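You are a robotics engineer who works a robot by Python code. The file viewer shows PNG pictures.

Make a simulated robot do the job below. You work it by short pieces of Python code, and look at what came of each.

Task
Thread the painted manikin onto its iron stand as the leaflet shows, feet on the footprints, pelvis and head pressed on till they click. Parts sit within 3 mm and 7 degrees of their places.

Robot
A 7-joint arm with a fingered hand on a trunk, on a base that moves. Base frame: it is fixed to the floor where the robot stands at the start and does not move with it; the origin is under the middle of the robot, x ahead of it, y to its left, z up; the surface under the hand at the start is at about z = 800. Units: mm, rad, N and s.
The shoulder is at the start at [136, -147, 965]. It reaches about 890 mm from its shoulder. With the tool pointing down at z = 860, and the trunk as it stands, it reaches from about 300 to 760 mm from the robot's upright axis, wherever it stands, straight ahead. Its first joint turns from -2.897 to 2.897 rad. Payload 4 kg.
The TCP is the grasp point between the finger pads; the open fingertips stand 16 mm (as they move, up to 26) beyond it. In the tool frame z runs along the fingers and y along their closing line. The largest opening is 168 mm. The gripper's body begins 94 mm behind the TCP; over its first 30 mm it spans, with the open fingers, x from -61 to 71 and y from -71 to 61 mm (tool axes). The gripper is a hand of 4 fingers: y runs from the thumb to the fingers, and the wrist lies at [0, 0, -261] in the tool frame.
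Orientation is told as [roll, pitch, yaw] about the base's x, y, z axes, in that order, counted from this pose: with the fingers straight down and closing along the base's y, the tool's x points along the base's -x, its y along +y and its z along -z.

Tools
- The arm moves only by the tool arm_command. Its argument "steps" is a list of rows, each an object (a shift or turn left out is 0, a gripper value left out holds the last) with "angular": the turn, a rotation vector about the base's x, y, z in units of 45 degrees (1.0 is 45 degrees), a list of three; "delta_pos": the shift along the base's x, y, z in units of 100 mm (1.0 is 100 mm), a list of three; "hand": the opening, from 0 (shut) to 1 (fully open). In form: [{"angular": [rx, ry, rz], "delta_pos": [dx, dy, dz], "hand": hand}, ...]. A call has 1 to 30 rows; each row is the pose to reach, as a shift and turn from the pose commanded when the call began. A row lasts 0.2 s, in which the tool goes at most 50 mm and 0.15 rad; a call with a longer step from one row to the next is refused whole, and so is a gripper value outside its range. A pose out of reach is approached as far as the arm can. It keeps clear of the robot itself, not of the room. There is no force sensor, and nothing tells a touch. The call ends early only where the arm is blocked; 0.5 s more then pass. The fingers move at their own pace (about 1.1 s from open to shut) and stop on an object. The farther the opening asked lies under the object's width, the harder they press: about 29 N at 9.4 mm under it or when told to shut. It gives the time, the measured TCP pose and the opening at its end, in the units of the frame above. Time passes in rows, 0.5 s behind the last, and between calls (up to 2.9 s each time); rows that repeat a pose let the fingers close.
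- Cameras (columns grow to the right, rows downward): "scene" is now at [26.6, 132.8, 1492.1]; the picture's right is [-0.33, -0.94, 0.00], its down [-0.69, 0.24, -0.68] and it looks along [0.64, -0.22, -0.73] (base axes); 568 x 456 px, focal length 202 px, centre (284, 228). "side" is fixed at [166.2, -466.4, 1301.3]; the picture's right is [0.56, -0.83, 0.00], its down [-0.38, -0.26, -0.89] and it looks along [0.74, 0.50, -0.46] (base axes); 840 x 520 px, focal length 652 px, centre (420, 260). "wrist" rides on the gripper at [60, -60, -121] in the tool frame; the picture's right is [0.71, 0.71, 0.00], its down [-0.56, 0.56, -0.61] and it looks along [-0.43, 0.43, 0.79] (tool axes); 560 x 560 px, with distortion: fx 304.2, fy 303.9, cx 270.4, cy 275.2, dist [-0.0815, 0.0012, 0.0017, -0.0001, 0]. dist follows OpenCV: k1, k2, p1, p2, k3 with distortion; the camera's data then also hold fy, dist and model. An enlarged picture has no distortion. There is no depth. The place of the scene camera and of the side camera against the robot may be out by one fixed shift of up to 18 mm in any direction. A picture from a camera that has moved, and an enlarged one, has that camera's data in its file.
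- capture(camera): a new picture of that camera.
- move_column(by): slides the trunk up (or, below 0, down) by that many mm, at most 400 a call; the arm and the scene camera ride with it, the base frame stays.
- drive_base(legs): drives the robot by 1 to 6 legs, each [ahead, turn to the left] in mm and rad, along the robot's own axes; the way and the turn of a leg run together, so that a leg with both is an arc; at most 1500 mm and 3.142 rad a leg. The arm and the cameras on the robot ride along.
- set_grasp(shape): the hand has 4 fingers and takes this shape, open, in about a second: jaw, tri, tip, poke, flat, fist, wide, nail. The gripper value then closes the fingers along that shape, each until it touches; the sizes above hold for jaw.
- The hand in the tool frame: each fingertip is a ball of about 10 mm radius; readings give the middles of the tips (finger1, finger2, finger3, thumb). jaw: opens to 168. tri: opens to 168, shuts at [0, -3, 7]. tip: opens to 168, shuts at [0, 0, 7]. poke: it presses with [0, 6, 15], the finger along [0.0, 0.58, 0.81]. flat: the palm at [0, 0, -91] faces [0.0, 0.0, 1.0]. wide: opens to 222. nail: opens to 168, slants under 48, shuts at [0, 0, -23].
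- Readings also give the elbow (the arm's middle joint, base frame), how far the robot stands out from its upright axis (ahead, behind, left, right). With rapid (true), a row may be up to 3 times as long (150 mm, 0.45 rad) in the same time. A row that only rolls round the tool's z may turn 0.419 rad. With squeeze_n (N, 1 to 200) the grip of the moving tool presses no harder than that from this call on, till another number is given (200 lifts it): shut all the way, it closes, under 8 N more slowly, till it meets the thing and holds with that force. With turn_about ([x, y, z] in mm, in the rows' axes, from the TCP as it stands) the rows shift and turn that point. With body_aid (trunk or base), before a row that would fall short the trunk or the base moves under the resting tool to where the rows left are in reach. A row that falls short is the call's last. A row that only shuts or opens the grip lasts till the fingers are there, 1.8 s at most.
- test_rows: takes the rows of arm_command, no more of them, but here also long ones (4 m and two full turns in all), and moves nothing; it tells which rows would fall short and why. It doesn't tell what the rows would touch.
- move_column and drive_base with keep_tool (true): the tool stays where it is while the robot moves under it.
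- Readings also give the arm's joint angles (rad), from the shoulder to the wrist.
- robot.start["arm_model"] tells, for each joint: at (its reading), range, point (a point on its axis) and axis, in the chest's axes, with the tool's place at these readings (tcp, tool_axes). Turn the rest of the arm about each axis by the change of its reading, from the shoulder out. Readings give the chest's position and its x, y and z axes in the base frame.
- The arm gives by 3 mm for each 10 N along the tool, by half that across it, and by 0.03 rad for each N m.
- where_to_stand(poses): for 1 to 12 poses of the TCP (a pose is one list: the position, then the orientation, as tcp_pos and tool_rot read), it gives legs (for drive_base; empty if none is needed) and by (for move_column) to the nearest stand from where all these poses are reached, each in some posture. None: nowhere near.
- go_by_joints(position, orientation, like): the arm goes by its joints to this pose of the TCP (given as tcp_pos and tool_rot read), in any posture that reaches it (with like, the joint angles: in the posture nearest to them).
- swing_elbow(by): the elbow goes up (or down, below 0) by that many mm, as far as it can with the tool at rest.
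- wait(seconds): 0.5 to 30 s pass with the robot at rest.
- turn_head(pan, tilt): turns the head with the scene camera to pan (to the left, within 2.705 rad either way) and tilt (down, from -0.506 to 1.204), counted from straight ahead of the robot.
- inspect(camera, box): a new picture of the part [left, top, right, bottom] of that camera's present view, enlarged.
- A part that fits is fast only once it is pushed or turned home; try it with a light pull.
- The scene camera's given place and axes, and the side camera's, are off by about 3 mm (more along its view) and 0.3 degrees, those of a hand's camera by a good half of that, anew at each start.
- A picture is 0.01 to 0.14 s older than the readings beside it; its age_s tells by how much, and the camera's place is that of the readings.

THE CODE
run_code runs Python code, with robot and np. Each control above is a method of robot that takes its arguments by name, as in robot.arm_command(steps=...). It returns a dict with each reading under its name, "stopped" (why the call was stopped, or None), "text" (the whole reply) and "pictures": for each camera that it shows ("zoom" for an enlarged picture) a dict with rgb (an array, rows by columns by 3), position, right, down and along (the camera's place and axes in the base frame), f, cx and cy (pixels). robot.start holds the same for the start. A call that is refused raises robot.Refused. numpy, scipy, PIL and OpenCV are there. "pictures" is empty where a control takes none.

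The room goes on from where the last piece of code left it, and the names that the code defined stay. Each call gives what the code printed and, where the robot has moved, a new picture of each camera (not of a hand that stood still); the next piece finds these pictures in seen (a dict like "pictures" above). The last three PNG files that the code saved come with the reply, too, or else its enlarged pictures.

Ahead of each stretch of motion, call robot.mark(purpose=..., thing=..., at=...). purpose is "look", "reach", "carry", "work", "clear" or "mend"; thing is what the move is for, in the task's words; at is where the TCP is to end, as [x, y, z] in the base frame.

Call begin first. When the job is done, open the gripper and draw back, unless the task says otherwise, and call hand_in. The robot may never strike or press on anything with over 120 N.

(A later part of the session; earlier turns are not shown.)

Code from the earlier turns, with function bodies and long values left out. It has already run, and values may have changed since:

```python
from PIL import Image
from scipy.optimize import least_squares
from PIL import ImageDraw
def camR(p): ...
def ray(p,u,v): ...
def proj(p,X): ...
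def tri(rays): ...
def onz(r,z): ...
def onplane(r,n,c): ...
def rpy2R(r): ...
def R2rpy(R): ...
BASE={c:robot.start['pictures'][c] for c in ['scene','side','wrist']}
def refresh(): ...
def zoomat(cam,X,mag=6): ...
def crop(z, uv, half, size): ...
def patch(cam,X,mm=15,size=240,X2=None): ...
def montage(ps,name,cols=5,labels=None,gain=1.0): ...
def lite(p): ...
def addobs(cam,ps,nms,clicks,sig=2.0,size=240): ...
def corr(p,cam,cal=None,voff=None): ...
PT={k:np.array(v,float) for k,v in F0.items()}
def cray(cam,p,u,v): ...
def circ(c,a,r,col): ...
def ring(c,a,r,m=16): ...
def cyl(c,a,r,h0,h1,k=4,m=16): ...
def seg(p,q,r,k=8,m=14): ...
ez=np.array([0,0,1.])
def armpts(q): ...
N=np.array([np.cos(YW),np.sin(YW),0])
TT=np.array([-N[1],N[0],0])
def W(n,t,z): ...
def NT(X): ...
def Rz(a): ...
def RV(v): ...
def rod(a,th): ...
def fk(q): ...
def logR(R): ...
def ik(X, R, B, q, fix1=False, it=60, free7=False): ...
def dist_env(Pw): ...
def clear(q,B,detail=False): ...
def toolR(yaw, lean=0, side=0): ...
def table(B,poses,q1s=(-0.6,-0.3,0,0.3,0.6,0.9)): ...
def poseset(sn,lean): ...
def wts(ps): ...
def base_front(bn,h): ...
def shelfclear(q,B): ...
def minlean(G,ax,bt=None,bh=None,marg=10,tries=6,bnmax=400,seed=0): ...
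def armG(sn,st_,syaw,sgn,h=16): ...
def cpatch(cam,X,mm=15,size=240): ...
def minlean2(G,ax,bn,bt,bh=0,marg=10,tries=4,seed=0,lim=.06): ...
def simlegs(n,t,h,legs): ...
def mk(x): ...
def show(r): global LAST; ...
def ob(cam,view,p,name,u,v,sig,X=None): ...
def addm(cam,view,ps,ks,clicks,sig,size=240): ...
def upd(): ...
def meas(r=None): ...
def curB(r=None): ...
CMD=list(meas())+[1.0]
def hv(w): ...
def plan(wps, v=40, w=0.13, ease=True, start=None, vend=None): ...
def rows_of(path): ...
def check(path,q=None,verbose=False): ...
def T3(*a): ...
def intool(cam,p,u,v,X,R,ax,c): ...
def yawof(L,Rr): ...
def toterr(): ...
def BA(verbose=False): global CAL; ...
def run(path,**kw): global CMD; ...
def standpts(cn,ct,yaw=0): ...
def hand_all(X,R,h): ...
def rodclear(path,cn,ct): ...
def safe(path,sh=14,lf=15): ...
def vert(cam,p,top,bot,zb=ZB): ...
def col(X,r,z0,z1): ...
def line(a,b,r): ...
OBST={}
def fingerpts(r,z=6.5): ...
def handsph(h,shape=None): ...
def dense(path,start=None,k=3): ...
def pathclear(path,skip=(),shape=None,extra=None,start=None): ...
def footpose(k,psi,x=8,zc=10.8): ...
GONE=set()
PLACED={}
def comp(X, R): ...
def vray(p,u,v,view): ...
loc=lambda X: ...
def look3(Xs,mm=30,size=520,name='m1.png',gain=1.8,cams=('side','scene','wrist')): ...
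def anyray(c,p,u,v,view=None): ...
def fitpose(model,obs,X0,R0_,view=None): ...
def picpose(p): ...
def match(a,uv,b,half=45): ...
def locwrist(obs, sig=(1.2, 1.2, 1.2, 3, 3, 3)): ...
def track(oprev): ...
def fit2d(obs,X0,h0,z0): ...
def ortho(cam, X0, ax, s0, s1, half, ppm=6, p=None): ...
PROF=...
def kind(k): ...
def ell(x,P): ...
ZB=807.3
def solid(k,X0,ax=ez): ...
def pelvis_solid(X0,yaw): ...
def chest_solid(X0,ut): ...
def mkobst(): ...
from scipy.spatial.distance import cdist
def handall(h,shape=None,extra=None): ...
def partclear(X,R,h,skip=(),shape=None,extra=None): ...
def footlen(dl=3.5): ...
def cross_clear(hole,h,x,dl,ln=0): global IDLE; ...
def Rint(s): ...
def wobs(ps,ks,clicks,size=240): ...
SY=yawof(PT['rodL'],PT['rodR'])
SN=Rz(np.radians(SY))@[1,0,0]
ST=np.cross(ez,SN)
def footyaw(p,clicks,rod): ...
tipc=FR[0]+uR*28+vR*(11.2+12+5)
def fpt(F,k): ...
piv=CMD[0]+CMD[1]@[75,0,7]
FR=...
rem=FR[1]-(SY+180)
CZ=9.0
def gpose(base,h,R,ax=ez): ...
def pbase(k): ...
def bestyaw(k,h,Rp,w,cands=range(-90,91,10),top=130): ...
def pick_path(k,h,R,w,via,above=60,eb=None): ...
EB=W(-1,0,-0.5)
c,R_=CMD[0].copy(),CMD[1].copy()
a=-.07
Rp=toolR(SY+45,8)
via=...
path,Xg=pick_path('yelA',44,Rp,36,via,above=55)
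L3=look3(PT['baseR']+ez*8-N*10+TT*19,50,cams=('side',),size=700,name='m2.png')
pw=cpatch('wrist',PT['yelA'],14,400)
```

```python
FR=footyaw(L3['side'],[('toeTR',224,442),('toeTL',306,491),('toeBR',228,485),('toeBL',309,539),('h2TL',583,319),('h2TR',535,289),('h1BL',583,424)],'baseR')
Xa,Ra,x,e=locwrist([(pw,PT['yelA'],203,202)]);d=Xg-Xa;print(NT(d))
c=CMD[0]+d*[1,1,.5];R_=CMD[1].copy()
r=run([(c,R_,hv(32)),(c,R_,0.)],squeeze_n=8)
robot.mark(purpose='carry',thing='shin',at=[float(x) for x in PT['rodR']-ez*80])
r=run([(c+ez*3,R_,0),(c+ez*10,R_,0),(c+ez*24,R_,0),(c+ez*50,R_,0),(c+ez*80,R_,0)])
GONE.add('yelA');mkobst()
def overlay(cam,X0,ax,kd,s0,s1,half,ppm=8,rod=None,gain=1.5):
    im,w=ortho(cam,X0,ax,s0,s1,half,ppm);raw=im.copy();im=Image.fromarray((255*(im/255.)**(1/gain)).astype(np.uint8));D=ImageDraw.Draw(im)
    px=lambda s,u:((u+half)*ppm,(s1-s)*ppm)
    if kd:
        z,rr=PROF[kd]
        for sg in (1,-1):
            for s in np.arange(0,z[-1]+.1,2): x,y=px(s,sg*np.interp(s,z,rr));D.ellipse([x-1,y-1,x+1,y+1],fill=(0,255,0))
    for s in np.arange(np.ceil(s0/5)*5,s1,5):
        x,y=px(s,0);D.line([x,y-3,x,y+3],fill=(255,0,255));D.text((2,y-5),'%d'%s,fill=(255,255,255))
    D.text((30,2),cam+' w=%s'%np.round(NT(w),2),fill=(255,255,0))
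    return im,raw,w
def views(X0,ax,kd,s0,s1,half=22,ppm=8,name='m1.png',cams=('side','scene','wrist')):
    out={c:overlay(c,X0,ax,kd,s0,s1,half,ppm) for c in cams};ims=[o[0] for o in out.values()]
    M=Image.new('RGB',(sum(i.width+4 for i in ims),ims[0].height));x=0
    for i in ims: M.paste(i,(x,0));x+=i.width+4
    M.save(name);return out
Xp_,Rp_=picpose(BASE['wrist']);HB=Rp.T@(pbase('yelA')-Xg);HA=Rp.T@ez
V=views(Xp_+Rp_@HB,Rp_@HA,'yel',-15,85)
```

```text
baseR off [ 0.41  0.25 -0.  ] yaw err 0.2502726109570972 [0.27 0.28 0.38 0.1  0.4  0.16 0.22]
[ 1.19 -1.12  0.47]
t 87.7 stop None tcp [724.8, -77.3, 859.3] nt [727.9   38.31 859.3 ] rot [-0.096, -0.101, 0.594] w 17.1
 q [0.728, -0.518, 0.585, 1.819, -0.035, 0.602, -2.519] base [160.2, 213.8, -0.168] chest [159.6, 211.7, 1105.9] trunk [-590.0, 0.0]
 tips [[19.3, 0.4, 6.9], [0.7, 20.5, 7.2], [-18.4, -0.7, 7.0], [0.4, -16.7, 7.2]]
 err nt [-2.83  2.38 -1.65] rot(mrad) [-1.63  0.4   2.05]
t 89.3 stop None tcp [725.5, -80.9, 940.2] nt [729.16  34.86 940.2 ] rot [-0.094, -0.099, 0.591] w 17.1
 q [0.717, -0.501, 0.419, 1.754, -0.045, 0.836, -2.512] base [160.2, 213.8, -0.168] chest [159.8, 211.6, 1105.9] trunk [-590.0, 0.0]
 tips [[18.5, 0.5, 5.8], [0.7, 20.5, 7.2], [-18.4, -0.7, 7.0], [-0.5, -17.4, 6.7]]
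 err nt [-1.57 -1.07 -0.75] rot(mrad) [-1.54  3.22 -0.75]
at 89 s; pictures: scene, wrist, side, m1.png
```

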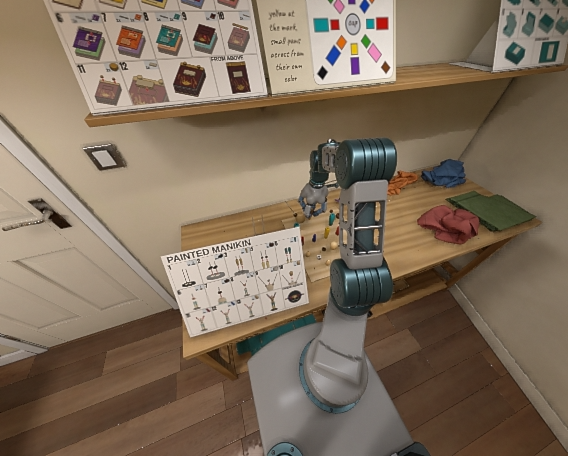

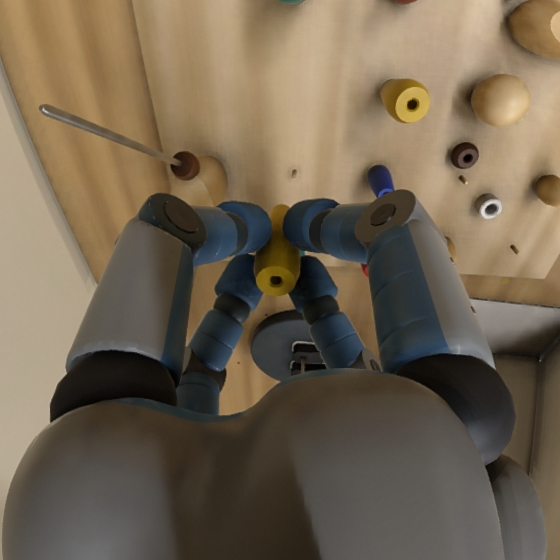

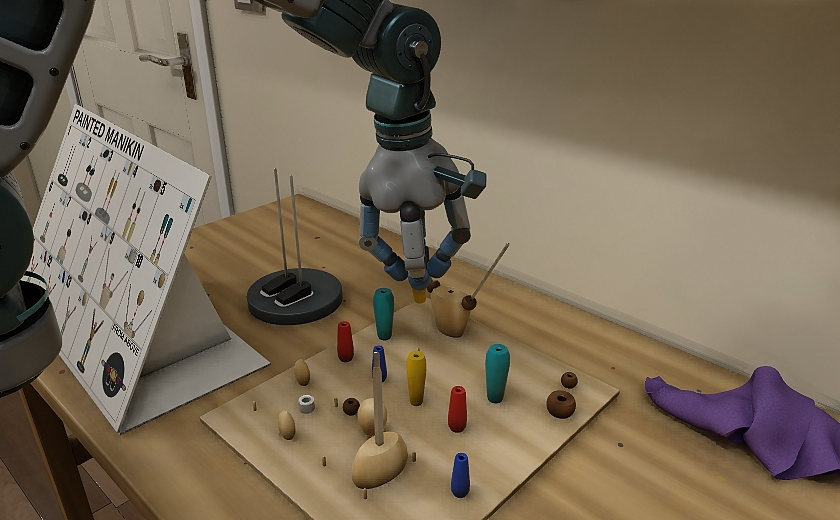

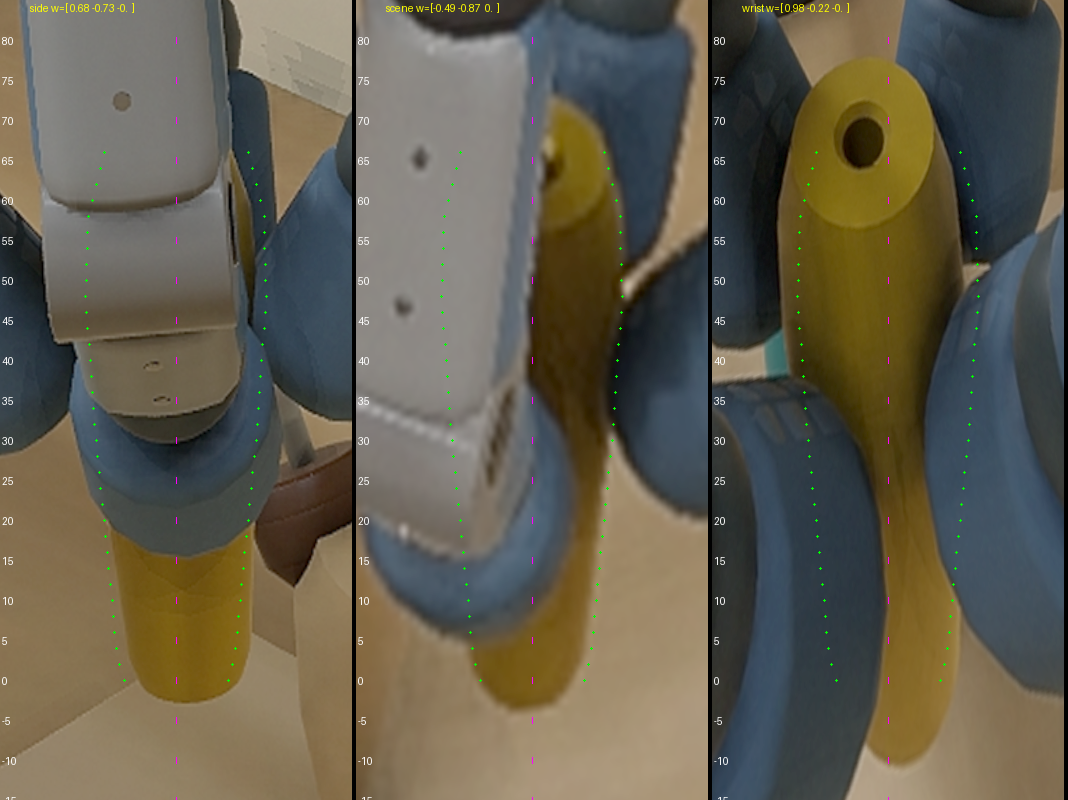

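```python
def fitaxis(X0,ax,lines,points,prior=None):
    # lines: (cam,s,u): axis seen at offset u at height s;  points: (cam,s_seen,u,s_true) a known point of the axis
    e1=np.cross(ax,TT);e1/=np.linalg.norm(e1);e2=np.cross(ax,e1)
    def geo(cam,s,u):
        o=corr(BASE[cam],cam)['position'];w=np.cross(X0-o,ax);w/=np.linalg.norm(w);P=X0+ax*s+w*u;d=(P-o)/np.linalg.norm(P-o);return o,d
    def res(x):
        B_=X0+x[:3];A_=ax+(e1*x[3]+e2*x[4])/50;A_=A_/np.linalg.norm(A_);r=[]
        for cam,s,u in lines:
            o,d=geo(cam,s,u);nn=np.cross(d,A_);r.append((B_-o)@nn/np.linalg.norm(nn)/WS[cam])
        for cam,s,u,st in points:
            o,d=geo(cam,s,u);r+=list(np.cross(B_+A_*st-o,d)/WS[cam])
        if prior is not None:
            G=prior;r+=list(np.cross(G-B_,A_)/0.7)
        return np.r_[r,x/15]
    s=least_squares(res,np.zeros(5));x=s.x;A_=ax+(e1*x[3]+e2*x[4])/50
    print(' fit res',np.round(s.fun[:-5],1));return X0+x[:3],A_/np.linalg.norm(A_)
WS={'wrist':.25,'side':.4,'scene':.6}
X0,A0=Xp_+Rp_@HB,Rp_@HA
Bf,Af=fitaxis(X0,A0,[('side',5,1.0),('scene',3,-.6),('wrist',-7,1.4),('scene',60,1.0)],[('wrist',67.4,-3.1,66),('side',1.1,1.1,0)])
HB=Rp_.T@(Bf-Xp_);HA=Rp_.T@Af;print(HB,HA,np.degrees(np.arccos(-HA[2])),'axis at grip',HB+HA*(CZ-HB[2])/HA[2])
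def align(R,a_tool,a_world):
    a=R@a_tool;v=np.cross(a,a_world);return RV(v/max(np.linalg.norm(v),1e-9)*np.arccos(np.clip(a@a_world,-1,1)))@R
def carry_to(tip,ax,gap,via,Rg,eb):
    Rt=align(Rg,HA,ax);Xt=tip+ax*gap-Rt@HB
    return plan(list(via(Xt-eb,Rt))+[(Xt-eb,Rt,0)],v=38),Xt,Rt
def held(kd):
    z,rr=PROF[kd];return np.array([list(HB+HA*s)+[np.interp(s,z,rr)] for s in np.linspace(min(6,z[-1]/2),z[-1]-5,6)])
def partclear(X,R,h,skip=(),shape=None,extra=None):
    S=handall(h,shape)
    if extra is not None: S=np.vstack([S,extra])
    Pw=S[:,:3]@R.T+X;best=(999,'')
    for k,v in OBST.items():
        if k in skip or np.linalg.norm(v[0,:2]-X[:2])>330: continue
        d=(cdist(Pw,v[:,:3])-S[:,3:4]-v[None,:,3]).min()
        if d<best[0]: best=(round(float(d),1),k)
    return best
def wid(path,w): return [(X,R,hv(w)) for X,R,h in path]
ES=W(-1.2,-1,-0.5)
path,Xt,Rt=carry_to(PT['rodR'],ez,6,lambda X,R:[(W(715,80,1020),R,0),(X-TT*45+ez*10-N*5,R,0)],CMD[1],ES);print(NT(Xt),NT(Rt[:,2]))
safe(path,sh=10);assert pathclear(wid(path,20),('rodR',),extra=held('yel'))>4
```

```text
fit res [-0.5  1.   0.4 -0.7  0.3 -0.1 -0.  -0.3  0.2 -0.2]
[ 4.06  3.05 51.63] [-0.07 -0.04 -1.  ] 4.772081126259426 axis at grip [0.9  1.42 9.  ]
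[ 716.12  256.25 1058.53] [ 0.08  0.02 -1.  ]
rows 9 shelf 31 leaflet 86 ikerr 0.2 q [ 0.38 -0.62  0.18  1.65 -0.01  1.23 -2.08]
parts clear 29.3 rodL [717, 257, 1059]
at 89 s; pictures: none, as the robot has not moved
```

```python
import inspect as _ins
print(len(path)); 
for X,R,h in path: print(np.round(NT(X),1),h)
print(CMD)
print(PROF)
print({k:np.round(NT(v),1) for k,v in PT.items()})
```

```text
9
[726.9  41.5 958.2] 0.0
[719.7  56.7 991.1] 0.0
[ 715.    79.5 1019.6] 0.0
[ 713.7  110.4 1039.8] 0.0
[ 712.9  144.1 1055. ] 0.0
[ 712.5  179.6 1065.4] 0.0
[ 712.4  216.3 1068.9] 0.0
[ 715.5  245.1 1063.2] 0.0
[ 717.3  257.2 1059. ] 0.0
[array([727.22, -80.09, 940.95]), array([[-0.83, -0.55,  0.14],
       [-0.55,  0.83, -0.02],
       [-0.1 , -0.09, -0.99]]), 0]
{'teal': ([0, 3, 10, 30, 50, 62, 70], [8, 9.3, 10, 12, 13.7, 13, 10.2]), 'yel': ([0, 3, 10, 30, 48, 58, 66], [6.5, 7.4, 8, 10, 11.3, 11, 9]), 'red': ([0, 6, 14, 30, 45, 52], [8, 10, 10.3, 9.3, 8, 7]), 'blue': ([0, 5, 12, 25, 46], [7.5, 8.9, 9.2, 8, 5.8]), 'hand': ([0, 7, 15, 22, 30, 33], [5, 8, 9, 8.3, 5.5, 2.5]), 'head': ([0, 6, 12, 19, 27, 34, 40], [7, 12, 14.8, 16, 15, 11.5, 3]), 'knee': ([0, 3, 7, 11, 14], [7, 9, 9.8, 9, 7]), 'waist': ([0, 4, 9, 14, 18], [13, 15.5, 16.3, 15.5, 13]), 'neck': ([0, 14], [9.3, 9.3])}
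{'tealL': array([730.1,  99. , 877.3]), 'yelA': array([729.8,  37. , 873.2]), 'yelB': array([661.5, -24.5, 873.2]), 'redL': array([662.1,  99.2, 859.3]), 'redR': array([661.3, -86.6, 859.4]), 'blueL': array([661.8,  37.3, 853.2]), 'blueR': array([ 592.9, -148.1,  853.2]), 'waist': array([ 763.4, -153.6,  825.4]), 'footR': array([ 660.1, -138.5,  821.8]), 'neck': array([567.5,  58.1, 821.4]), 'kneeA': array([599.7,  18. , 821.3]), 'chest': array([800.8,  44.6, 869.3]), 'corner': array([477.3, 135.7, 806.1]), 'rodL': array([ 716.7,  294.8, 1000.7]), 'rodR': array([ 715.2,  256.9, 1000.7]), 'leafTR': array([ 552.3,  170.5, 1064.5]), 'leafBR': array([403.1, 181. , 804.7]), 'spine': array([559.7, -71. , 953. ]), 'armL': array([801.3, 130.6, 968. ]), 'armR': array([800.5, -41.1, 968. ]), 'baseR': array([715.3, 256.9, 817.7]), 'baseL': array([716.8, 294.8, 817.7]), 'spotRed': array([700.4, 353.2, 799.5]), 'spotDark': array([676.8, 261.2, 799.5]), 'spotW': array([886.4, 230.9, 811. ]), 'spotW2': array([939.4, 310.2, 799.5]), 'spotB': array([955.6, 279.5, 799.5]), 'spotF': array([475.6,  44.3, 799.5]), 'leafFoot': array([594.8, 167.8, 802.2]), 'kneeB': array([ 810.3, -135.5,  821.3]), 'tealR': array([729.1, -86.9, 877.3]), 'footL': array([698.8, -51.3, 821.9]), 'handL': array([594.5,  99.9, 840. ]), 'handR': array([526.2,  38.2, 840. ]), 'head': array([593.3, -24.6, 847.2]), 'pelvis': array([559.5, -71.2, 837. ]), 'shT': array([ 758. ,  625.3, 1377.2]), 'shB': array([ 758. ,  625.2, 1361. ]), 'sw1': array([ 979.5,  755.7, 1164.5]), 'sw2': array([ 979.8,  713.2, 1164.3]), 'rodL0': array([ 761.7,  294.2, 1000.7]), 'rodR0': array([ 760.8,  256.2, 1000.7]), 'baseL0': array([761.7, 294.2, 817.7]), 'baseR0': array([760.8, 256.2, 817.6]), 'rodL1': array([ 822. ,  289.6, 1000.6]), 'rodR1':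 array([ 821.8,  251.7, 1000.7]), 'baseL1': array([822. , 289.7, 817.8]), 'baseR1': array([821.8, 251.7, 817.7]), 'footL0': array([706.3, -51.1, 822. ])}
at 89 s; pictures: none, as the robot has not moved
```

```python
robot.mark(purpose='carry',thing='yellow shin',at=[float(x) for x in Xt])
safe(path)
r=run(path)
Xp_,Rp_=picpose(BASE['wrist'])
print(NT(Xp_),NT(Xp_+Rp_@HB),Rp_@HA)
o=views(PT['rodR'],ez,'yel',-25,60)
```

```text
rows 9 shelf 31 leaflet 86 ikerr 0.2 q [ 0.38 -0.62  0.18  1.65 -0.01  1.23 -2.08]
t 91.5 stop None tcp [748.0, 139.9, 1058.0] nt [ 716.46  256.44 1058.  ] rot [-0.037, -0.07, 0.587] w 17.1
 q [0.375, -0.606, 0.176, 1.658, -0.01, 1.229, -2.086] base [160.2, 213.8, -0.168] chest [159.5, 211.8, 1106.0] trunk [-590.0, 0.0]
 tips [[18.5, 0.5, 5.8], [0.7, 20.5, 7.2], [-18.4, -0.7, 7.0], [0.3, -16.8, 5.9]]
 err nt [-0.86 -0.81 -1.03] rot(mrad) [-1.79  3.79  0.24]
[ 714.21  257.07 1058.32] [ 713.14  257.7  1006.45] [ 0. -0.  1.]
at 92 s; pictures: scene, wrist, side, m1.png
```

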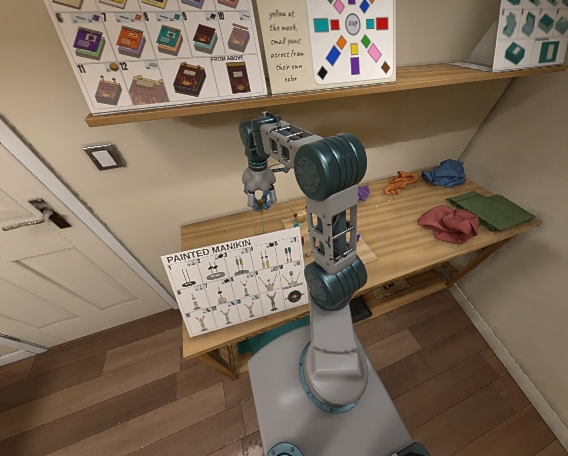

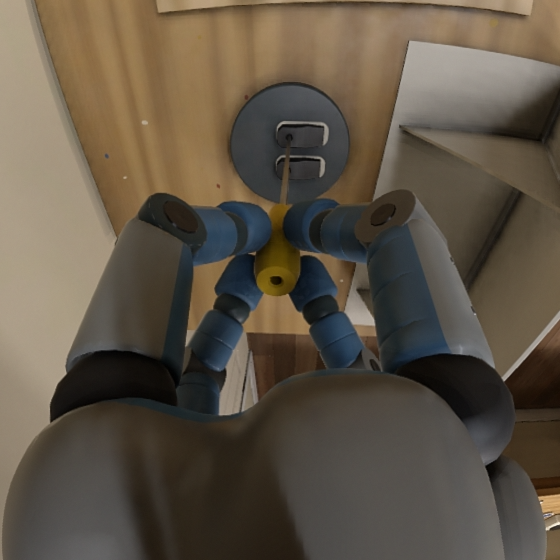

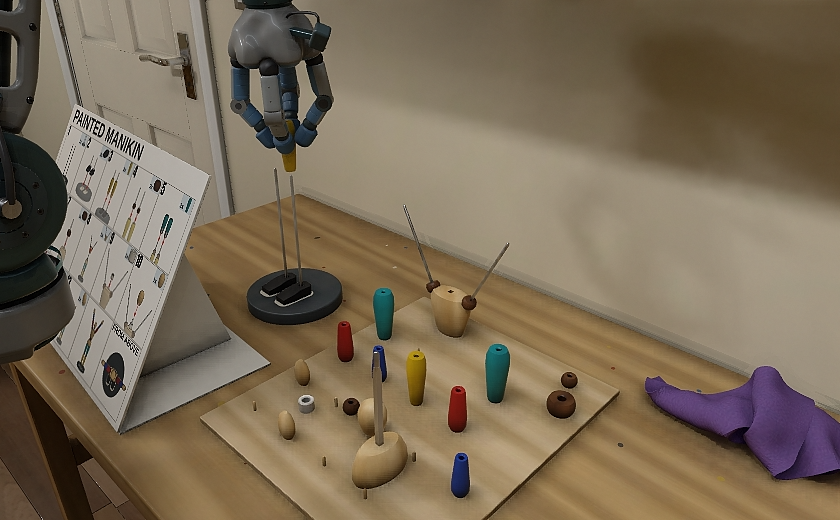

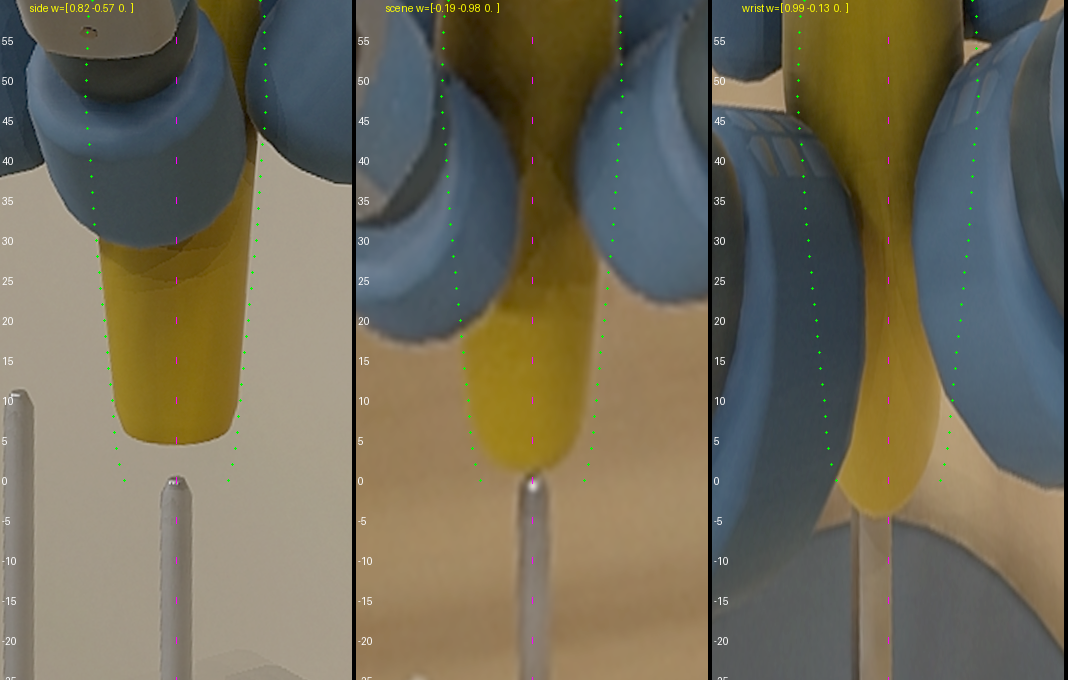

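```python
def slide(ax,D,shift=np.zeros(3),first=(6,8,12,18),v=28,R=None,h=None):
    # rows down along -ax by D, slow at first
    s=[];c=0
    for f in first:
        if c+f<D-1: c+=f;s.append(c)
    rem=D-c;m=max(1,int(np.ceil(rem/v+0.5)));wt=np.ones(m);
    if m>1: wt[-1]=.5
    s+=list(c+np.cumsum(wt)/wt.sum()*rem)
    return [(CMD[0]+shift-ax*x,CMD[1] if R is None else R,CMD[2] if h is None else h) for x in s]
sh=W(-0.1,-0.4,0)
path=slide(ez,1059-925,sh)
print([np.round(NT(p[0]),1) for p in path])
safe(path);pathclear(wid(path,19),skip=('rodR',))
print(partclear(path[-1][0],path[-1][1],hv(34),skip=()))
print(partclear(path[-1][0],path[-1][1],hv(45),skip=()))
```

```text
[array([ 717.2,  256.8, 1053. ]), array([ 717.2,  256.8, 1045. ]), array([ 717.2,  256.8, 1033. ]), array([ 717.2,  256.8, 1015. ]), array([717.2, 256.8, 989.3]), array([717.2, 256.8, 963.6]), array([717.2, 256.8, 937.9]), array([717.2, 256.8, 925. ])]
rows 8 shelf 35 leaflet 86 ikerr 0.1 q [ 0.41 -0.65  0.36  1.89 -0.    0.8  -2.08]
parts clear 11.6 rodL [717, 257, 972]
(11.4, 'rodL')
(11.6, 'rodL')
at 92 s; pictures: none, as the robot has not moved
```

```python
robot.mark(purpose='carry',thing='yellow shin onto the right leg rod',at=[float(x) for x in path[-1][0]])
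r=run(path)
o=views(PT['baseR'],ez,'yel',0,140,half=30,ppm=5)
```

```text
t 93.6 stop None tcp [745.6, 139.5, 923.3] nt [714.15 255.67 923.3 ] rot [-0.037, -0.07, 0.587] w 17.2
 q [0.407, -0.648, 0.363, 1.904, -0.005, 0.798, -2.084] base [160.2, 213.8, -0.168] chest [159.5, 211.8, 1106.0] trunk [-590.0, 0.0]
 tips [[18.5, 0.5, 5.8], [0.4, 18.7, 7.1], [-18.4, -0.7, 7.0], [0.3, -16.8, 5.9]]
 err nt [-3.06 -1.18 -1.73] rot(mrad) [-1.79  3.79  0.24]
at 94 s; pictures: scene, wrist, side, m1.png
```

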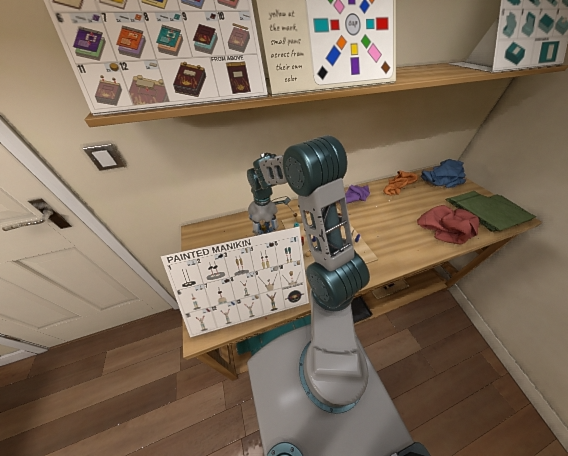

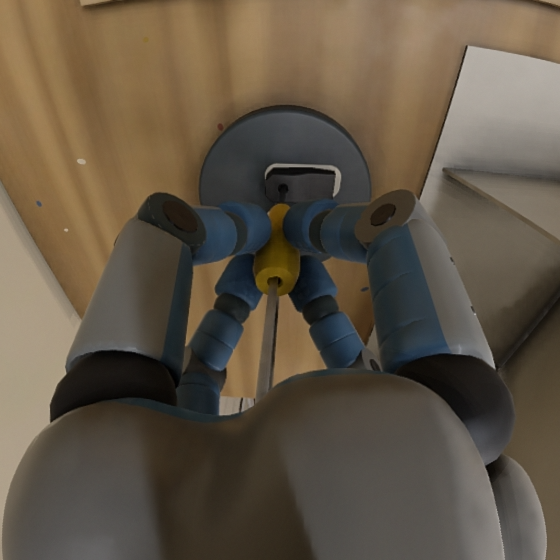

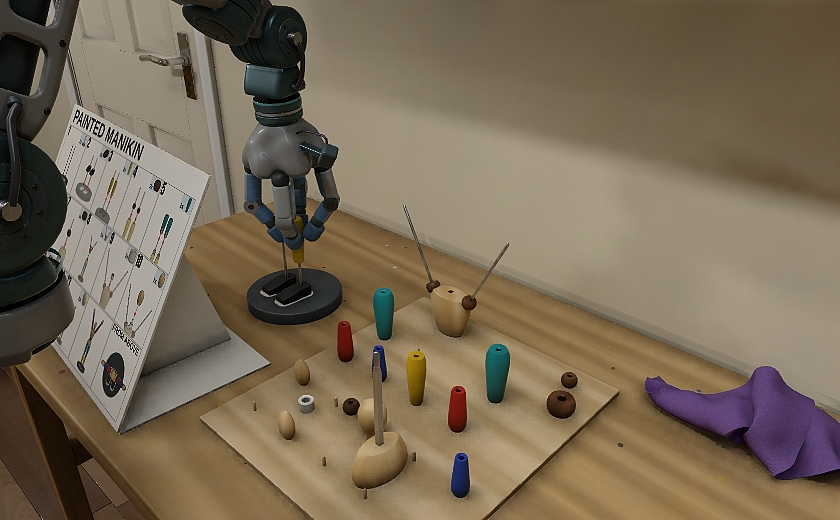

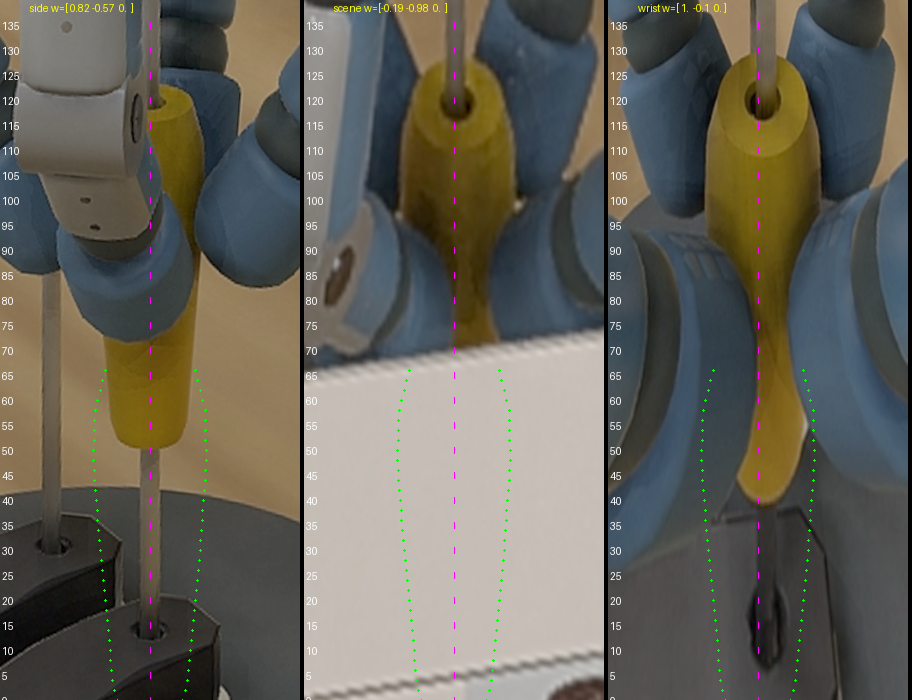

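```python
def place_ob(k,X0,ax=ez): PLACED[k+'p']=solid(k,X0,ax);mkobst()
place_ob('yelA',PT['baseR']+ez*14)
k='yelB';Rg=toolR(SY+45,8);w=42
for o_ in bestyaw(k,43,Rg,w,cands=(-90,-20,-10,0,10)): print(o_)
X0=CMD[0].copy();R1=CMD[1].copy()
rel=[(X0,R1,hv(w))]
st=(X0,R1,hv(w))
Xg=gpose(pbase(k),43,Rg);Xc=Xg-EB
n0,t0,z0=NT(X0)
wps=[(W(n0,t0,985),R1,hv(w)),(W(n0-1,t0-8,1030),R1,hv(w)),(W(700,180,1045),Rg,hv(w)),(W(672,40,1000),Rg,hv(w)),(Xc+ez*65,Rg,hv(w)),(Xc,Rg,hv(w))]
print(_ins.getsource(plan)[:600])
path=rel+plan(wps,v=40,start=st)
print([np.round(NT(p[0])).tolist() for p in path])
safe(path);pathclear(path[1:],skip=('yelB','yelAp'),start=st)
```

```text
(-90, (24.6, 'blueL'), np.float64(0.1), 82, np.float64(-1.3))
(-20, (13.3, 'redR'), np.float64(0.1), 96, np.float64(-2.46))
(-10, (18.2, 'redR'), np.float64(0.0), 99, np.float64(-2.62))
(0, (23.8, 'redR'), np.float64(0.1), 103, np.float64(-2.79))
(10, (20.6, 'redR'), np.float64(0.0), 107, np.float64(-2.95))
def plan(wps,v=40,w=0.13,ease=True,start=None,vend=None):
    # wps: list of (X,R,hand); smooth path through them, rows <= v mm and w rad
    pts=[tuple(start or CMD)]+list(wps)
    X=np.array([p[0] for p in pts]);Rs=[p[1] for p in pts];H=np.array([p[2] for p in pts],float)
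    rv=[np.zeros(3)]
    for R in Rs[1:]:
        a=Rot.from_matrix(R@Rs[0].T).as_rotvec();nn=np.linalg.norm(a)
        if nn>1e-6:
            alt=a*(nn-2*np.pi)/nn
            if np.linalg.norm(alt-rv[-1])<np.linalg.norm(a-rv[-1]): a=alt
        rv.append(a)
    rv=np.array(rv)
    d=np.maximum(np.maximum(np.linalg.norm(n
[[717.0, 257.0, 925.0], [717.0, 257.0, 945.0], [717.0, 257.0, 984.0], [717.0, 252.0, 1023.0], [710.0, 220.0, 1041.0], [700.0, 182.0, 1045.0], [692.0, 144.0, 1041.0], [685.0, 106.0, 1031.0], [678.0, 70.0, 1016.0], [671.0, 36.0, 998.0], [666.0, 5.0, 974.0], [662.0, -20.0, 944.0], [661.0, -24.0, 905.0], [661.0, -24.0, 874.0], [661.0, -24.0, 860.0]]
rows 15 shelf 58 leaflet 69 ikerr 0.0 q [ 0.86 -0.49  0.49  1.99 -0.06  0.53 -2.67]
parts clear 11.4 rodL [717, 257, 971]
at 94 s; pictures: none, as the robot has not moved
```

```python
robot.mark(purpose='clear',thing='yellow shin',at=[float(x) for x in path[3][0]])
r=run(path[:1])
robot.mark(purpose='reach',thing='second yellow shin',at=[float(x) for x in Xg])
r=run(path[1:])
o=views(pbase('yelB'),ez,'yel',0,85,half=28,ppm=6)
look3(PT['baseR']+ez*60+TT*19,70,420,'m2.png',cams=('side',))
```

```text
t 94.6 stop None tcp [745.7, 139.5, 923.8] nt [714.25 255.68 923.8 ] rot [-0.035, -0.07, 0.588] w 42.4
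 q [0.407, -0.648, 0.36, 1.904, -0.005, 0.798, -2.084] base [160.2, 213.8, -0.168] chest [159.5, 211.8, 1106.0] trunk [-590.0, 0.0]
 tips [[31.3, 0.0, 5.7], [-0.1, 31.5, 6.8], [-30.6, -0.1, 6.8], [0.2, -31.6, 7.0]]
 err nt [-2.96 -1.17 -1.23] rot(mrad) [-0.33  5.14  1.38]
t 98.0 stop None tcp [649.0, -129.6, 858.5] nt [661.33 -25.32 858.5 ] rot [-0.091, -0.105, 0.591] w 43.0
 q [0.876, -0.506, 0.494, 1.981, -0.065, 0.539, -2.662] base [160.2, 213.8, -0.168] chest [160.3, 212.1, 1104.2] trunk [-590.0, 0.0]
 tips [[31.3, 0.0, 5.7], [-0.1, 31.5, 6.8], [-30.9, 0.5, 7.3], [0.1, -30.7, 5.4]]
 err nt [ 0.08 -0.83 -1.21] rot(mrad) [ 4.74  0.87 -0.44]
at 98 s; pictures: scene, wrist, side, m1.png, m2.png
```

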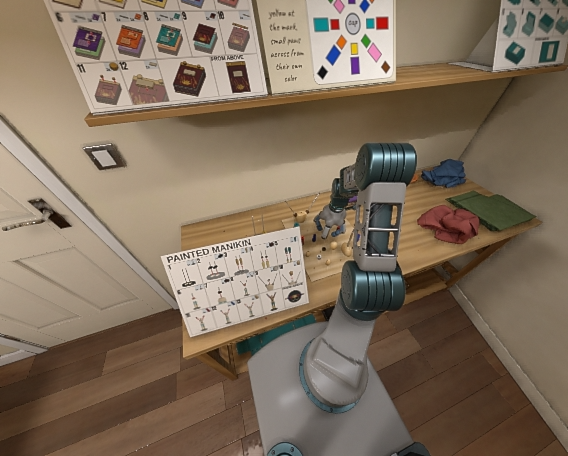

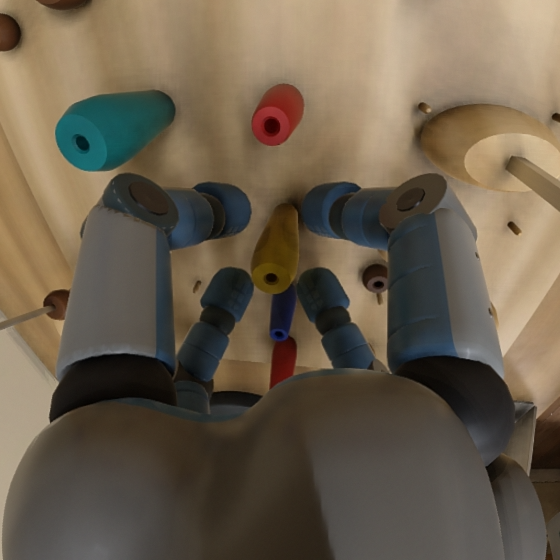

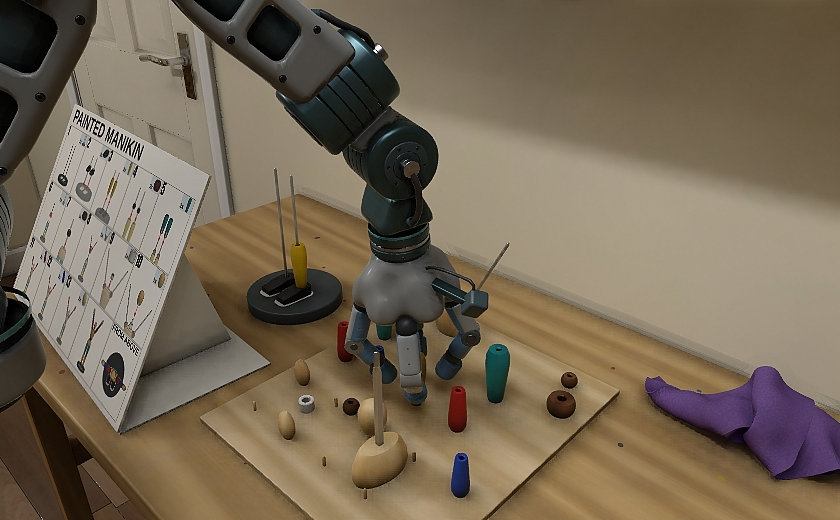

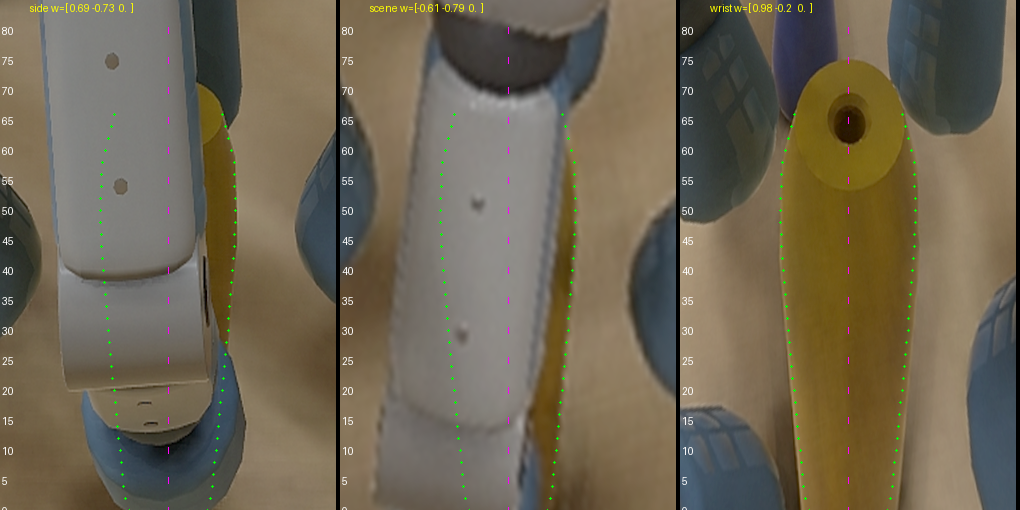

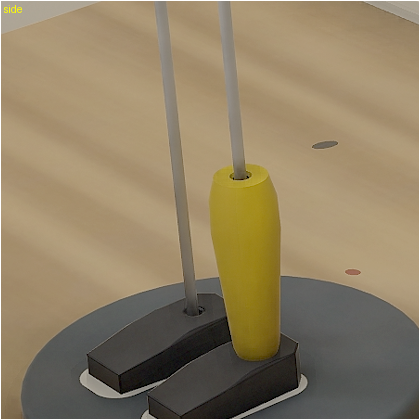

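```python
GONE.add('yelB') if isinstance(GONE,set) else GONE.append('yelB');mkobst()
X0,R1=CMD[0].copy(),CMD[1].copy()
st=(X0,R1,0)
Rt=align(R1,HA,ez);Xt=PT['rodL']+ez*7-Rt@HB;Xc=Xt-ES
n0,t0,z0=NT(Xc)
wps=[(X0+ez*22,R1,0),(X0+ez*85+TT*4,R1,0),(W(690,70,1030),Rt,0),(W(n0-5,t0-85,z0+13),Rt,0),(W(n0-1,t0-25,z0+10),Rt,0),(Xc,Rt,0)]
p2=plan(wps,v=40,start=st)
print([np.round(NT(p[0])).tolist() for p in p2])
safe(p2);c=pathclear(wid(p2[:-1],19),extra=held('yel'),start=(X0,R1,hv(19)))
assert c>2
robot.mark(purpose='carry',thing='second yellow shin',at=[float(x) for x in Xt])
r=run([st],squeeze_n=8)
assert 15<r['width']<23
r=run(p2)
o=views(PT['rodL'],ez,'yel',-25,60)
```

```text
[[661.0, -24.0, 879.0], [661.0, -23.0, 918.0], [662.0, -17.0, 956.0], [670.0, 6.0, 987.0], [680.0, 35.0, 1010.0], [689.0, 68.0, 1029.0], [697.0, 102.0, 1045.0], [704.0, 138.0, 1059.0], [710.0, 175.0, 1069.0], [714.0, 214.0, 1073.0], [717.0, 253.0, 1072.0], [718.0, 283.0, 1066.0], [719.0, 295.0, 1060.0]]
rows 13 shelf 25 leaflet 82 ikerr 0.2 q [ 0.32 -0.64  0.2   1.62  0.01  1.24 -2.02]
parts clear 13.0 rodL [718, 283, 1066]
t 99.3 stop None tcp [649.0, -129.6, 858.5] nt [661.33 -25.32 858.5 ] rot [-0.091, -0.101, 0.589] w 16.7
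 q [0.876, -0.506, 0.492, 1.981, -0.065, 0.539, -2.662] base [160.2, 213.8, -0.168] chest [160.4, 212.0, 1104.2] trunk [-590.0, 0.0]
 tips [[20.1, 0.4, 7.3], [-0.2, 19.8, 7.0], [-16.6, -0.4, 6.9], [-0.7, -16.7, 6.9]]
 err nt [ 0.08 -0.83 -1.21] rot(mrad) [ 2.01  3.79 -2.45]
t 102.5 stop None tcp [754.8, 174.9, 1058.0] nt [ 717.64  292.08 1058.  ] rot [-0.041, -0.075, 0.591] w 17.8
 q [0.314, -0.62, 0.188, 1.642, 0.01, 1.225, -2.033] base [160.2, 213.8, -0.168] chest [160.3, 212.1, 1104.2] trunk [-590.0, 0.0]
 tips [[20.1, 0.4, 7.3], [0.3, 19.2, 6.7], [-16.6, -0.4, 6.9], [0.5, -16.8, 5.8]]
 err nt [-1.18 -3.07 -2.06] rot(mrad) [-1.33 -2.59  3.94]
at 102 s; pictures: scene, wrist, side, m1.png
```

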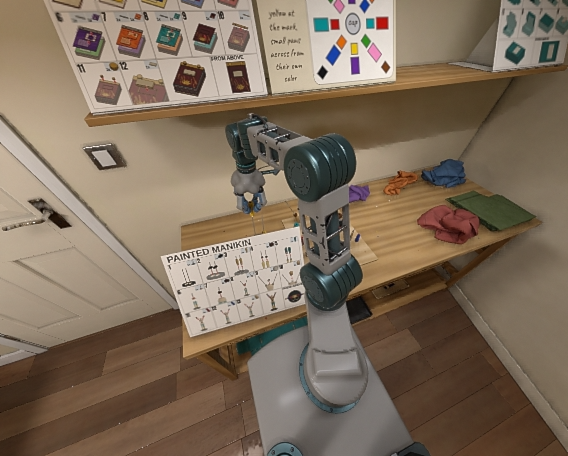

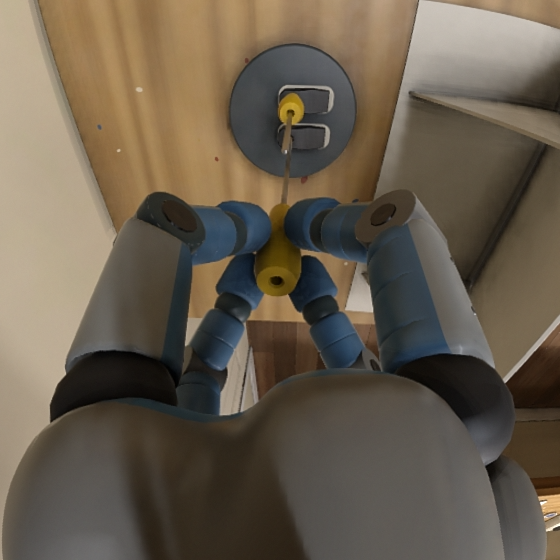

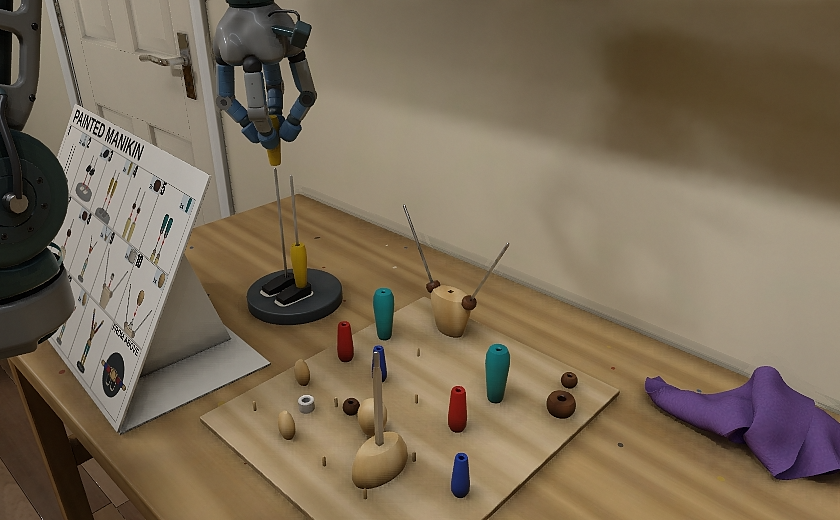

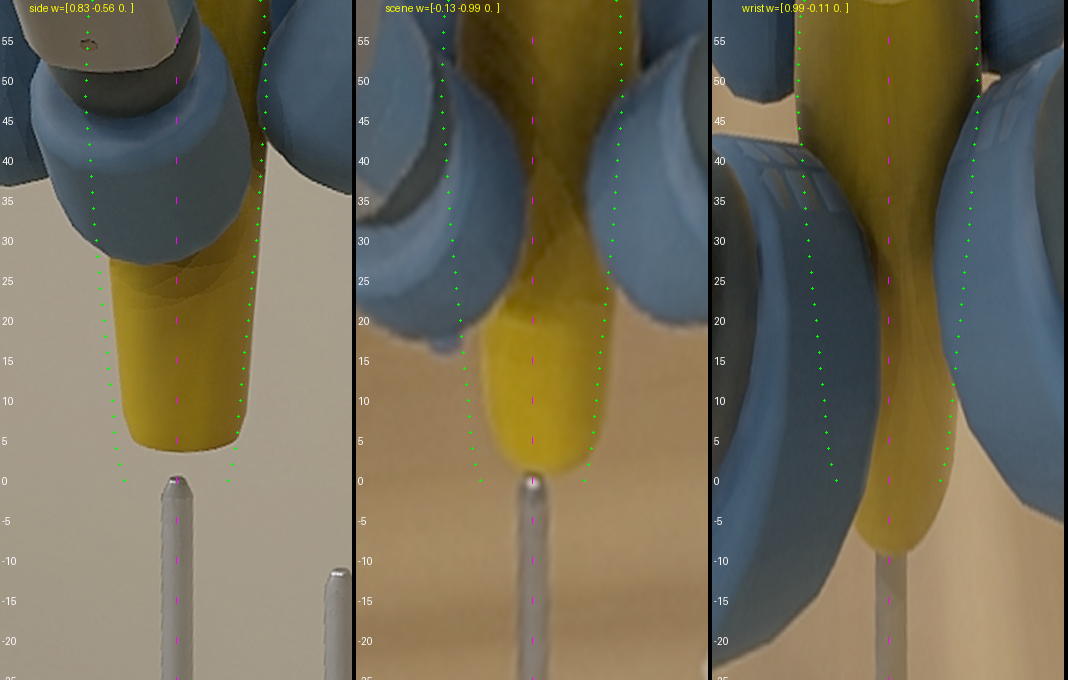

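```python
def offs(X0,ax,us):
    A=[];b=[]
    for cam,u in us.items():
        o=corr(BASE[cam],cam)['position'];w=np.cross(X0-o,ax);w/=np.linalg.norm(w);wt={'side':1,'scene':.8,'wrist':.5}[cam];A.append(w*wt);b.append(u*wt)
    A.append(ax);b.append(0)
    x=np.linalg.lstsq(np.array(A),np.array(b),rcond=None)[0];print('offset nt',NT(x),'res',np.round(np.array(A)@x-b,2));return x
d=offs(PT['rodL'],ez,dict(side=1.0,scene=1.5,wrist=0.6))
path=slide(ez,CMD[0][2]-925,-d,first=(3,7,10,18))
safe(path);c=pathclear(wid(path,19),skip=('rodL',),start=(CMD[0],CMD[1],hv(19)));assert c>5
robot.mark(purpose='carry',thing='second yellow shin onto the left leg rod',at=[float(x) for x in path[-1][0]])
r=run(path)
o=views(PT['baseL'],ez,'yel',0,140,half=30,ppm=5)
```

```text
offset nt [ 0.26 -1.51  0.  ] res [ 0.05 -0.03 -0.09  0.  ]
rows 8 shelf 30 leaflet 82 ikerr 0.1 q [ 0.34 -0.67  0.37  1.87  0.01  0.81 -2.01]
parts clear 12.7 rodR [719, 297, 925]
t 104.5 stop None tcp [756.5, 179.3, 924.0] nt [718.62 296.69 924.  ] rot [-0.041, -0.073, 0.591] w 18.6
 q [0.339, -0.661, 0.374, 1.874, 0.007, 0.808, -2.014] base [160.2, 213.8, -0.168] chest [160.3, 211.9, 1104.2] trunk [-590.0, 0.0]
 tips [[20.8, 0.4, 6.0], [0.2, 18.8, 5.8], [-17.6, -0.9, 5.8], [0.5, -16.8, 5.8]]
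 err nt [ 0.06  0.04 -1.  ] rot(mrad) [-2.69 -1.13  3.95]
at 105 s; pictures: scene, wrist, side, m1.png
```

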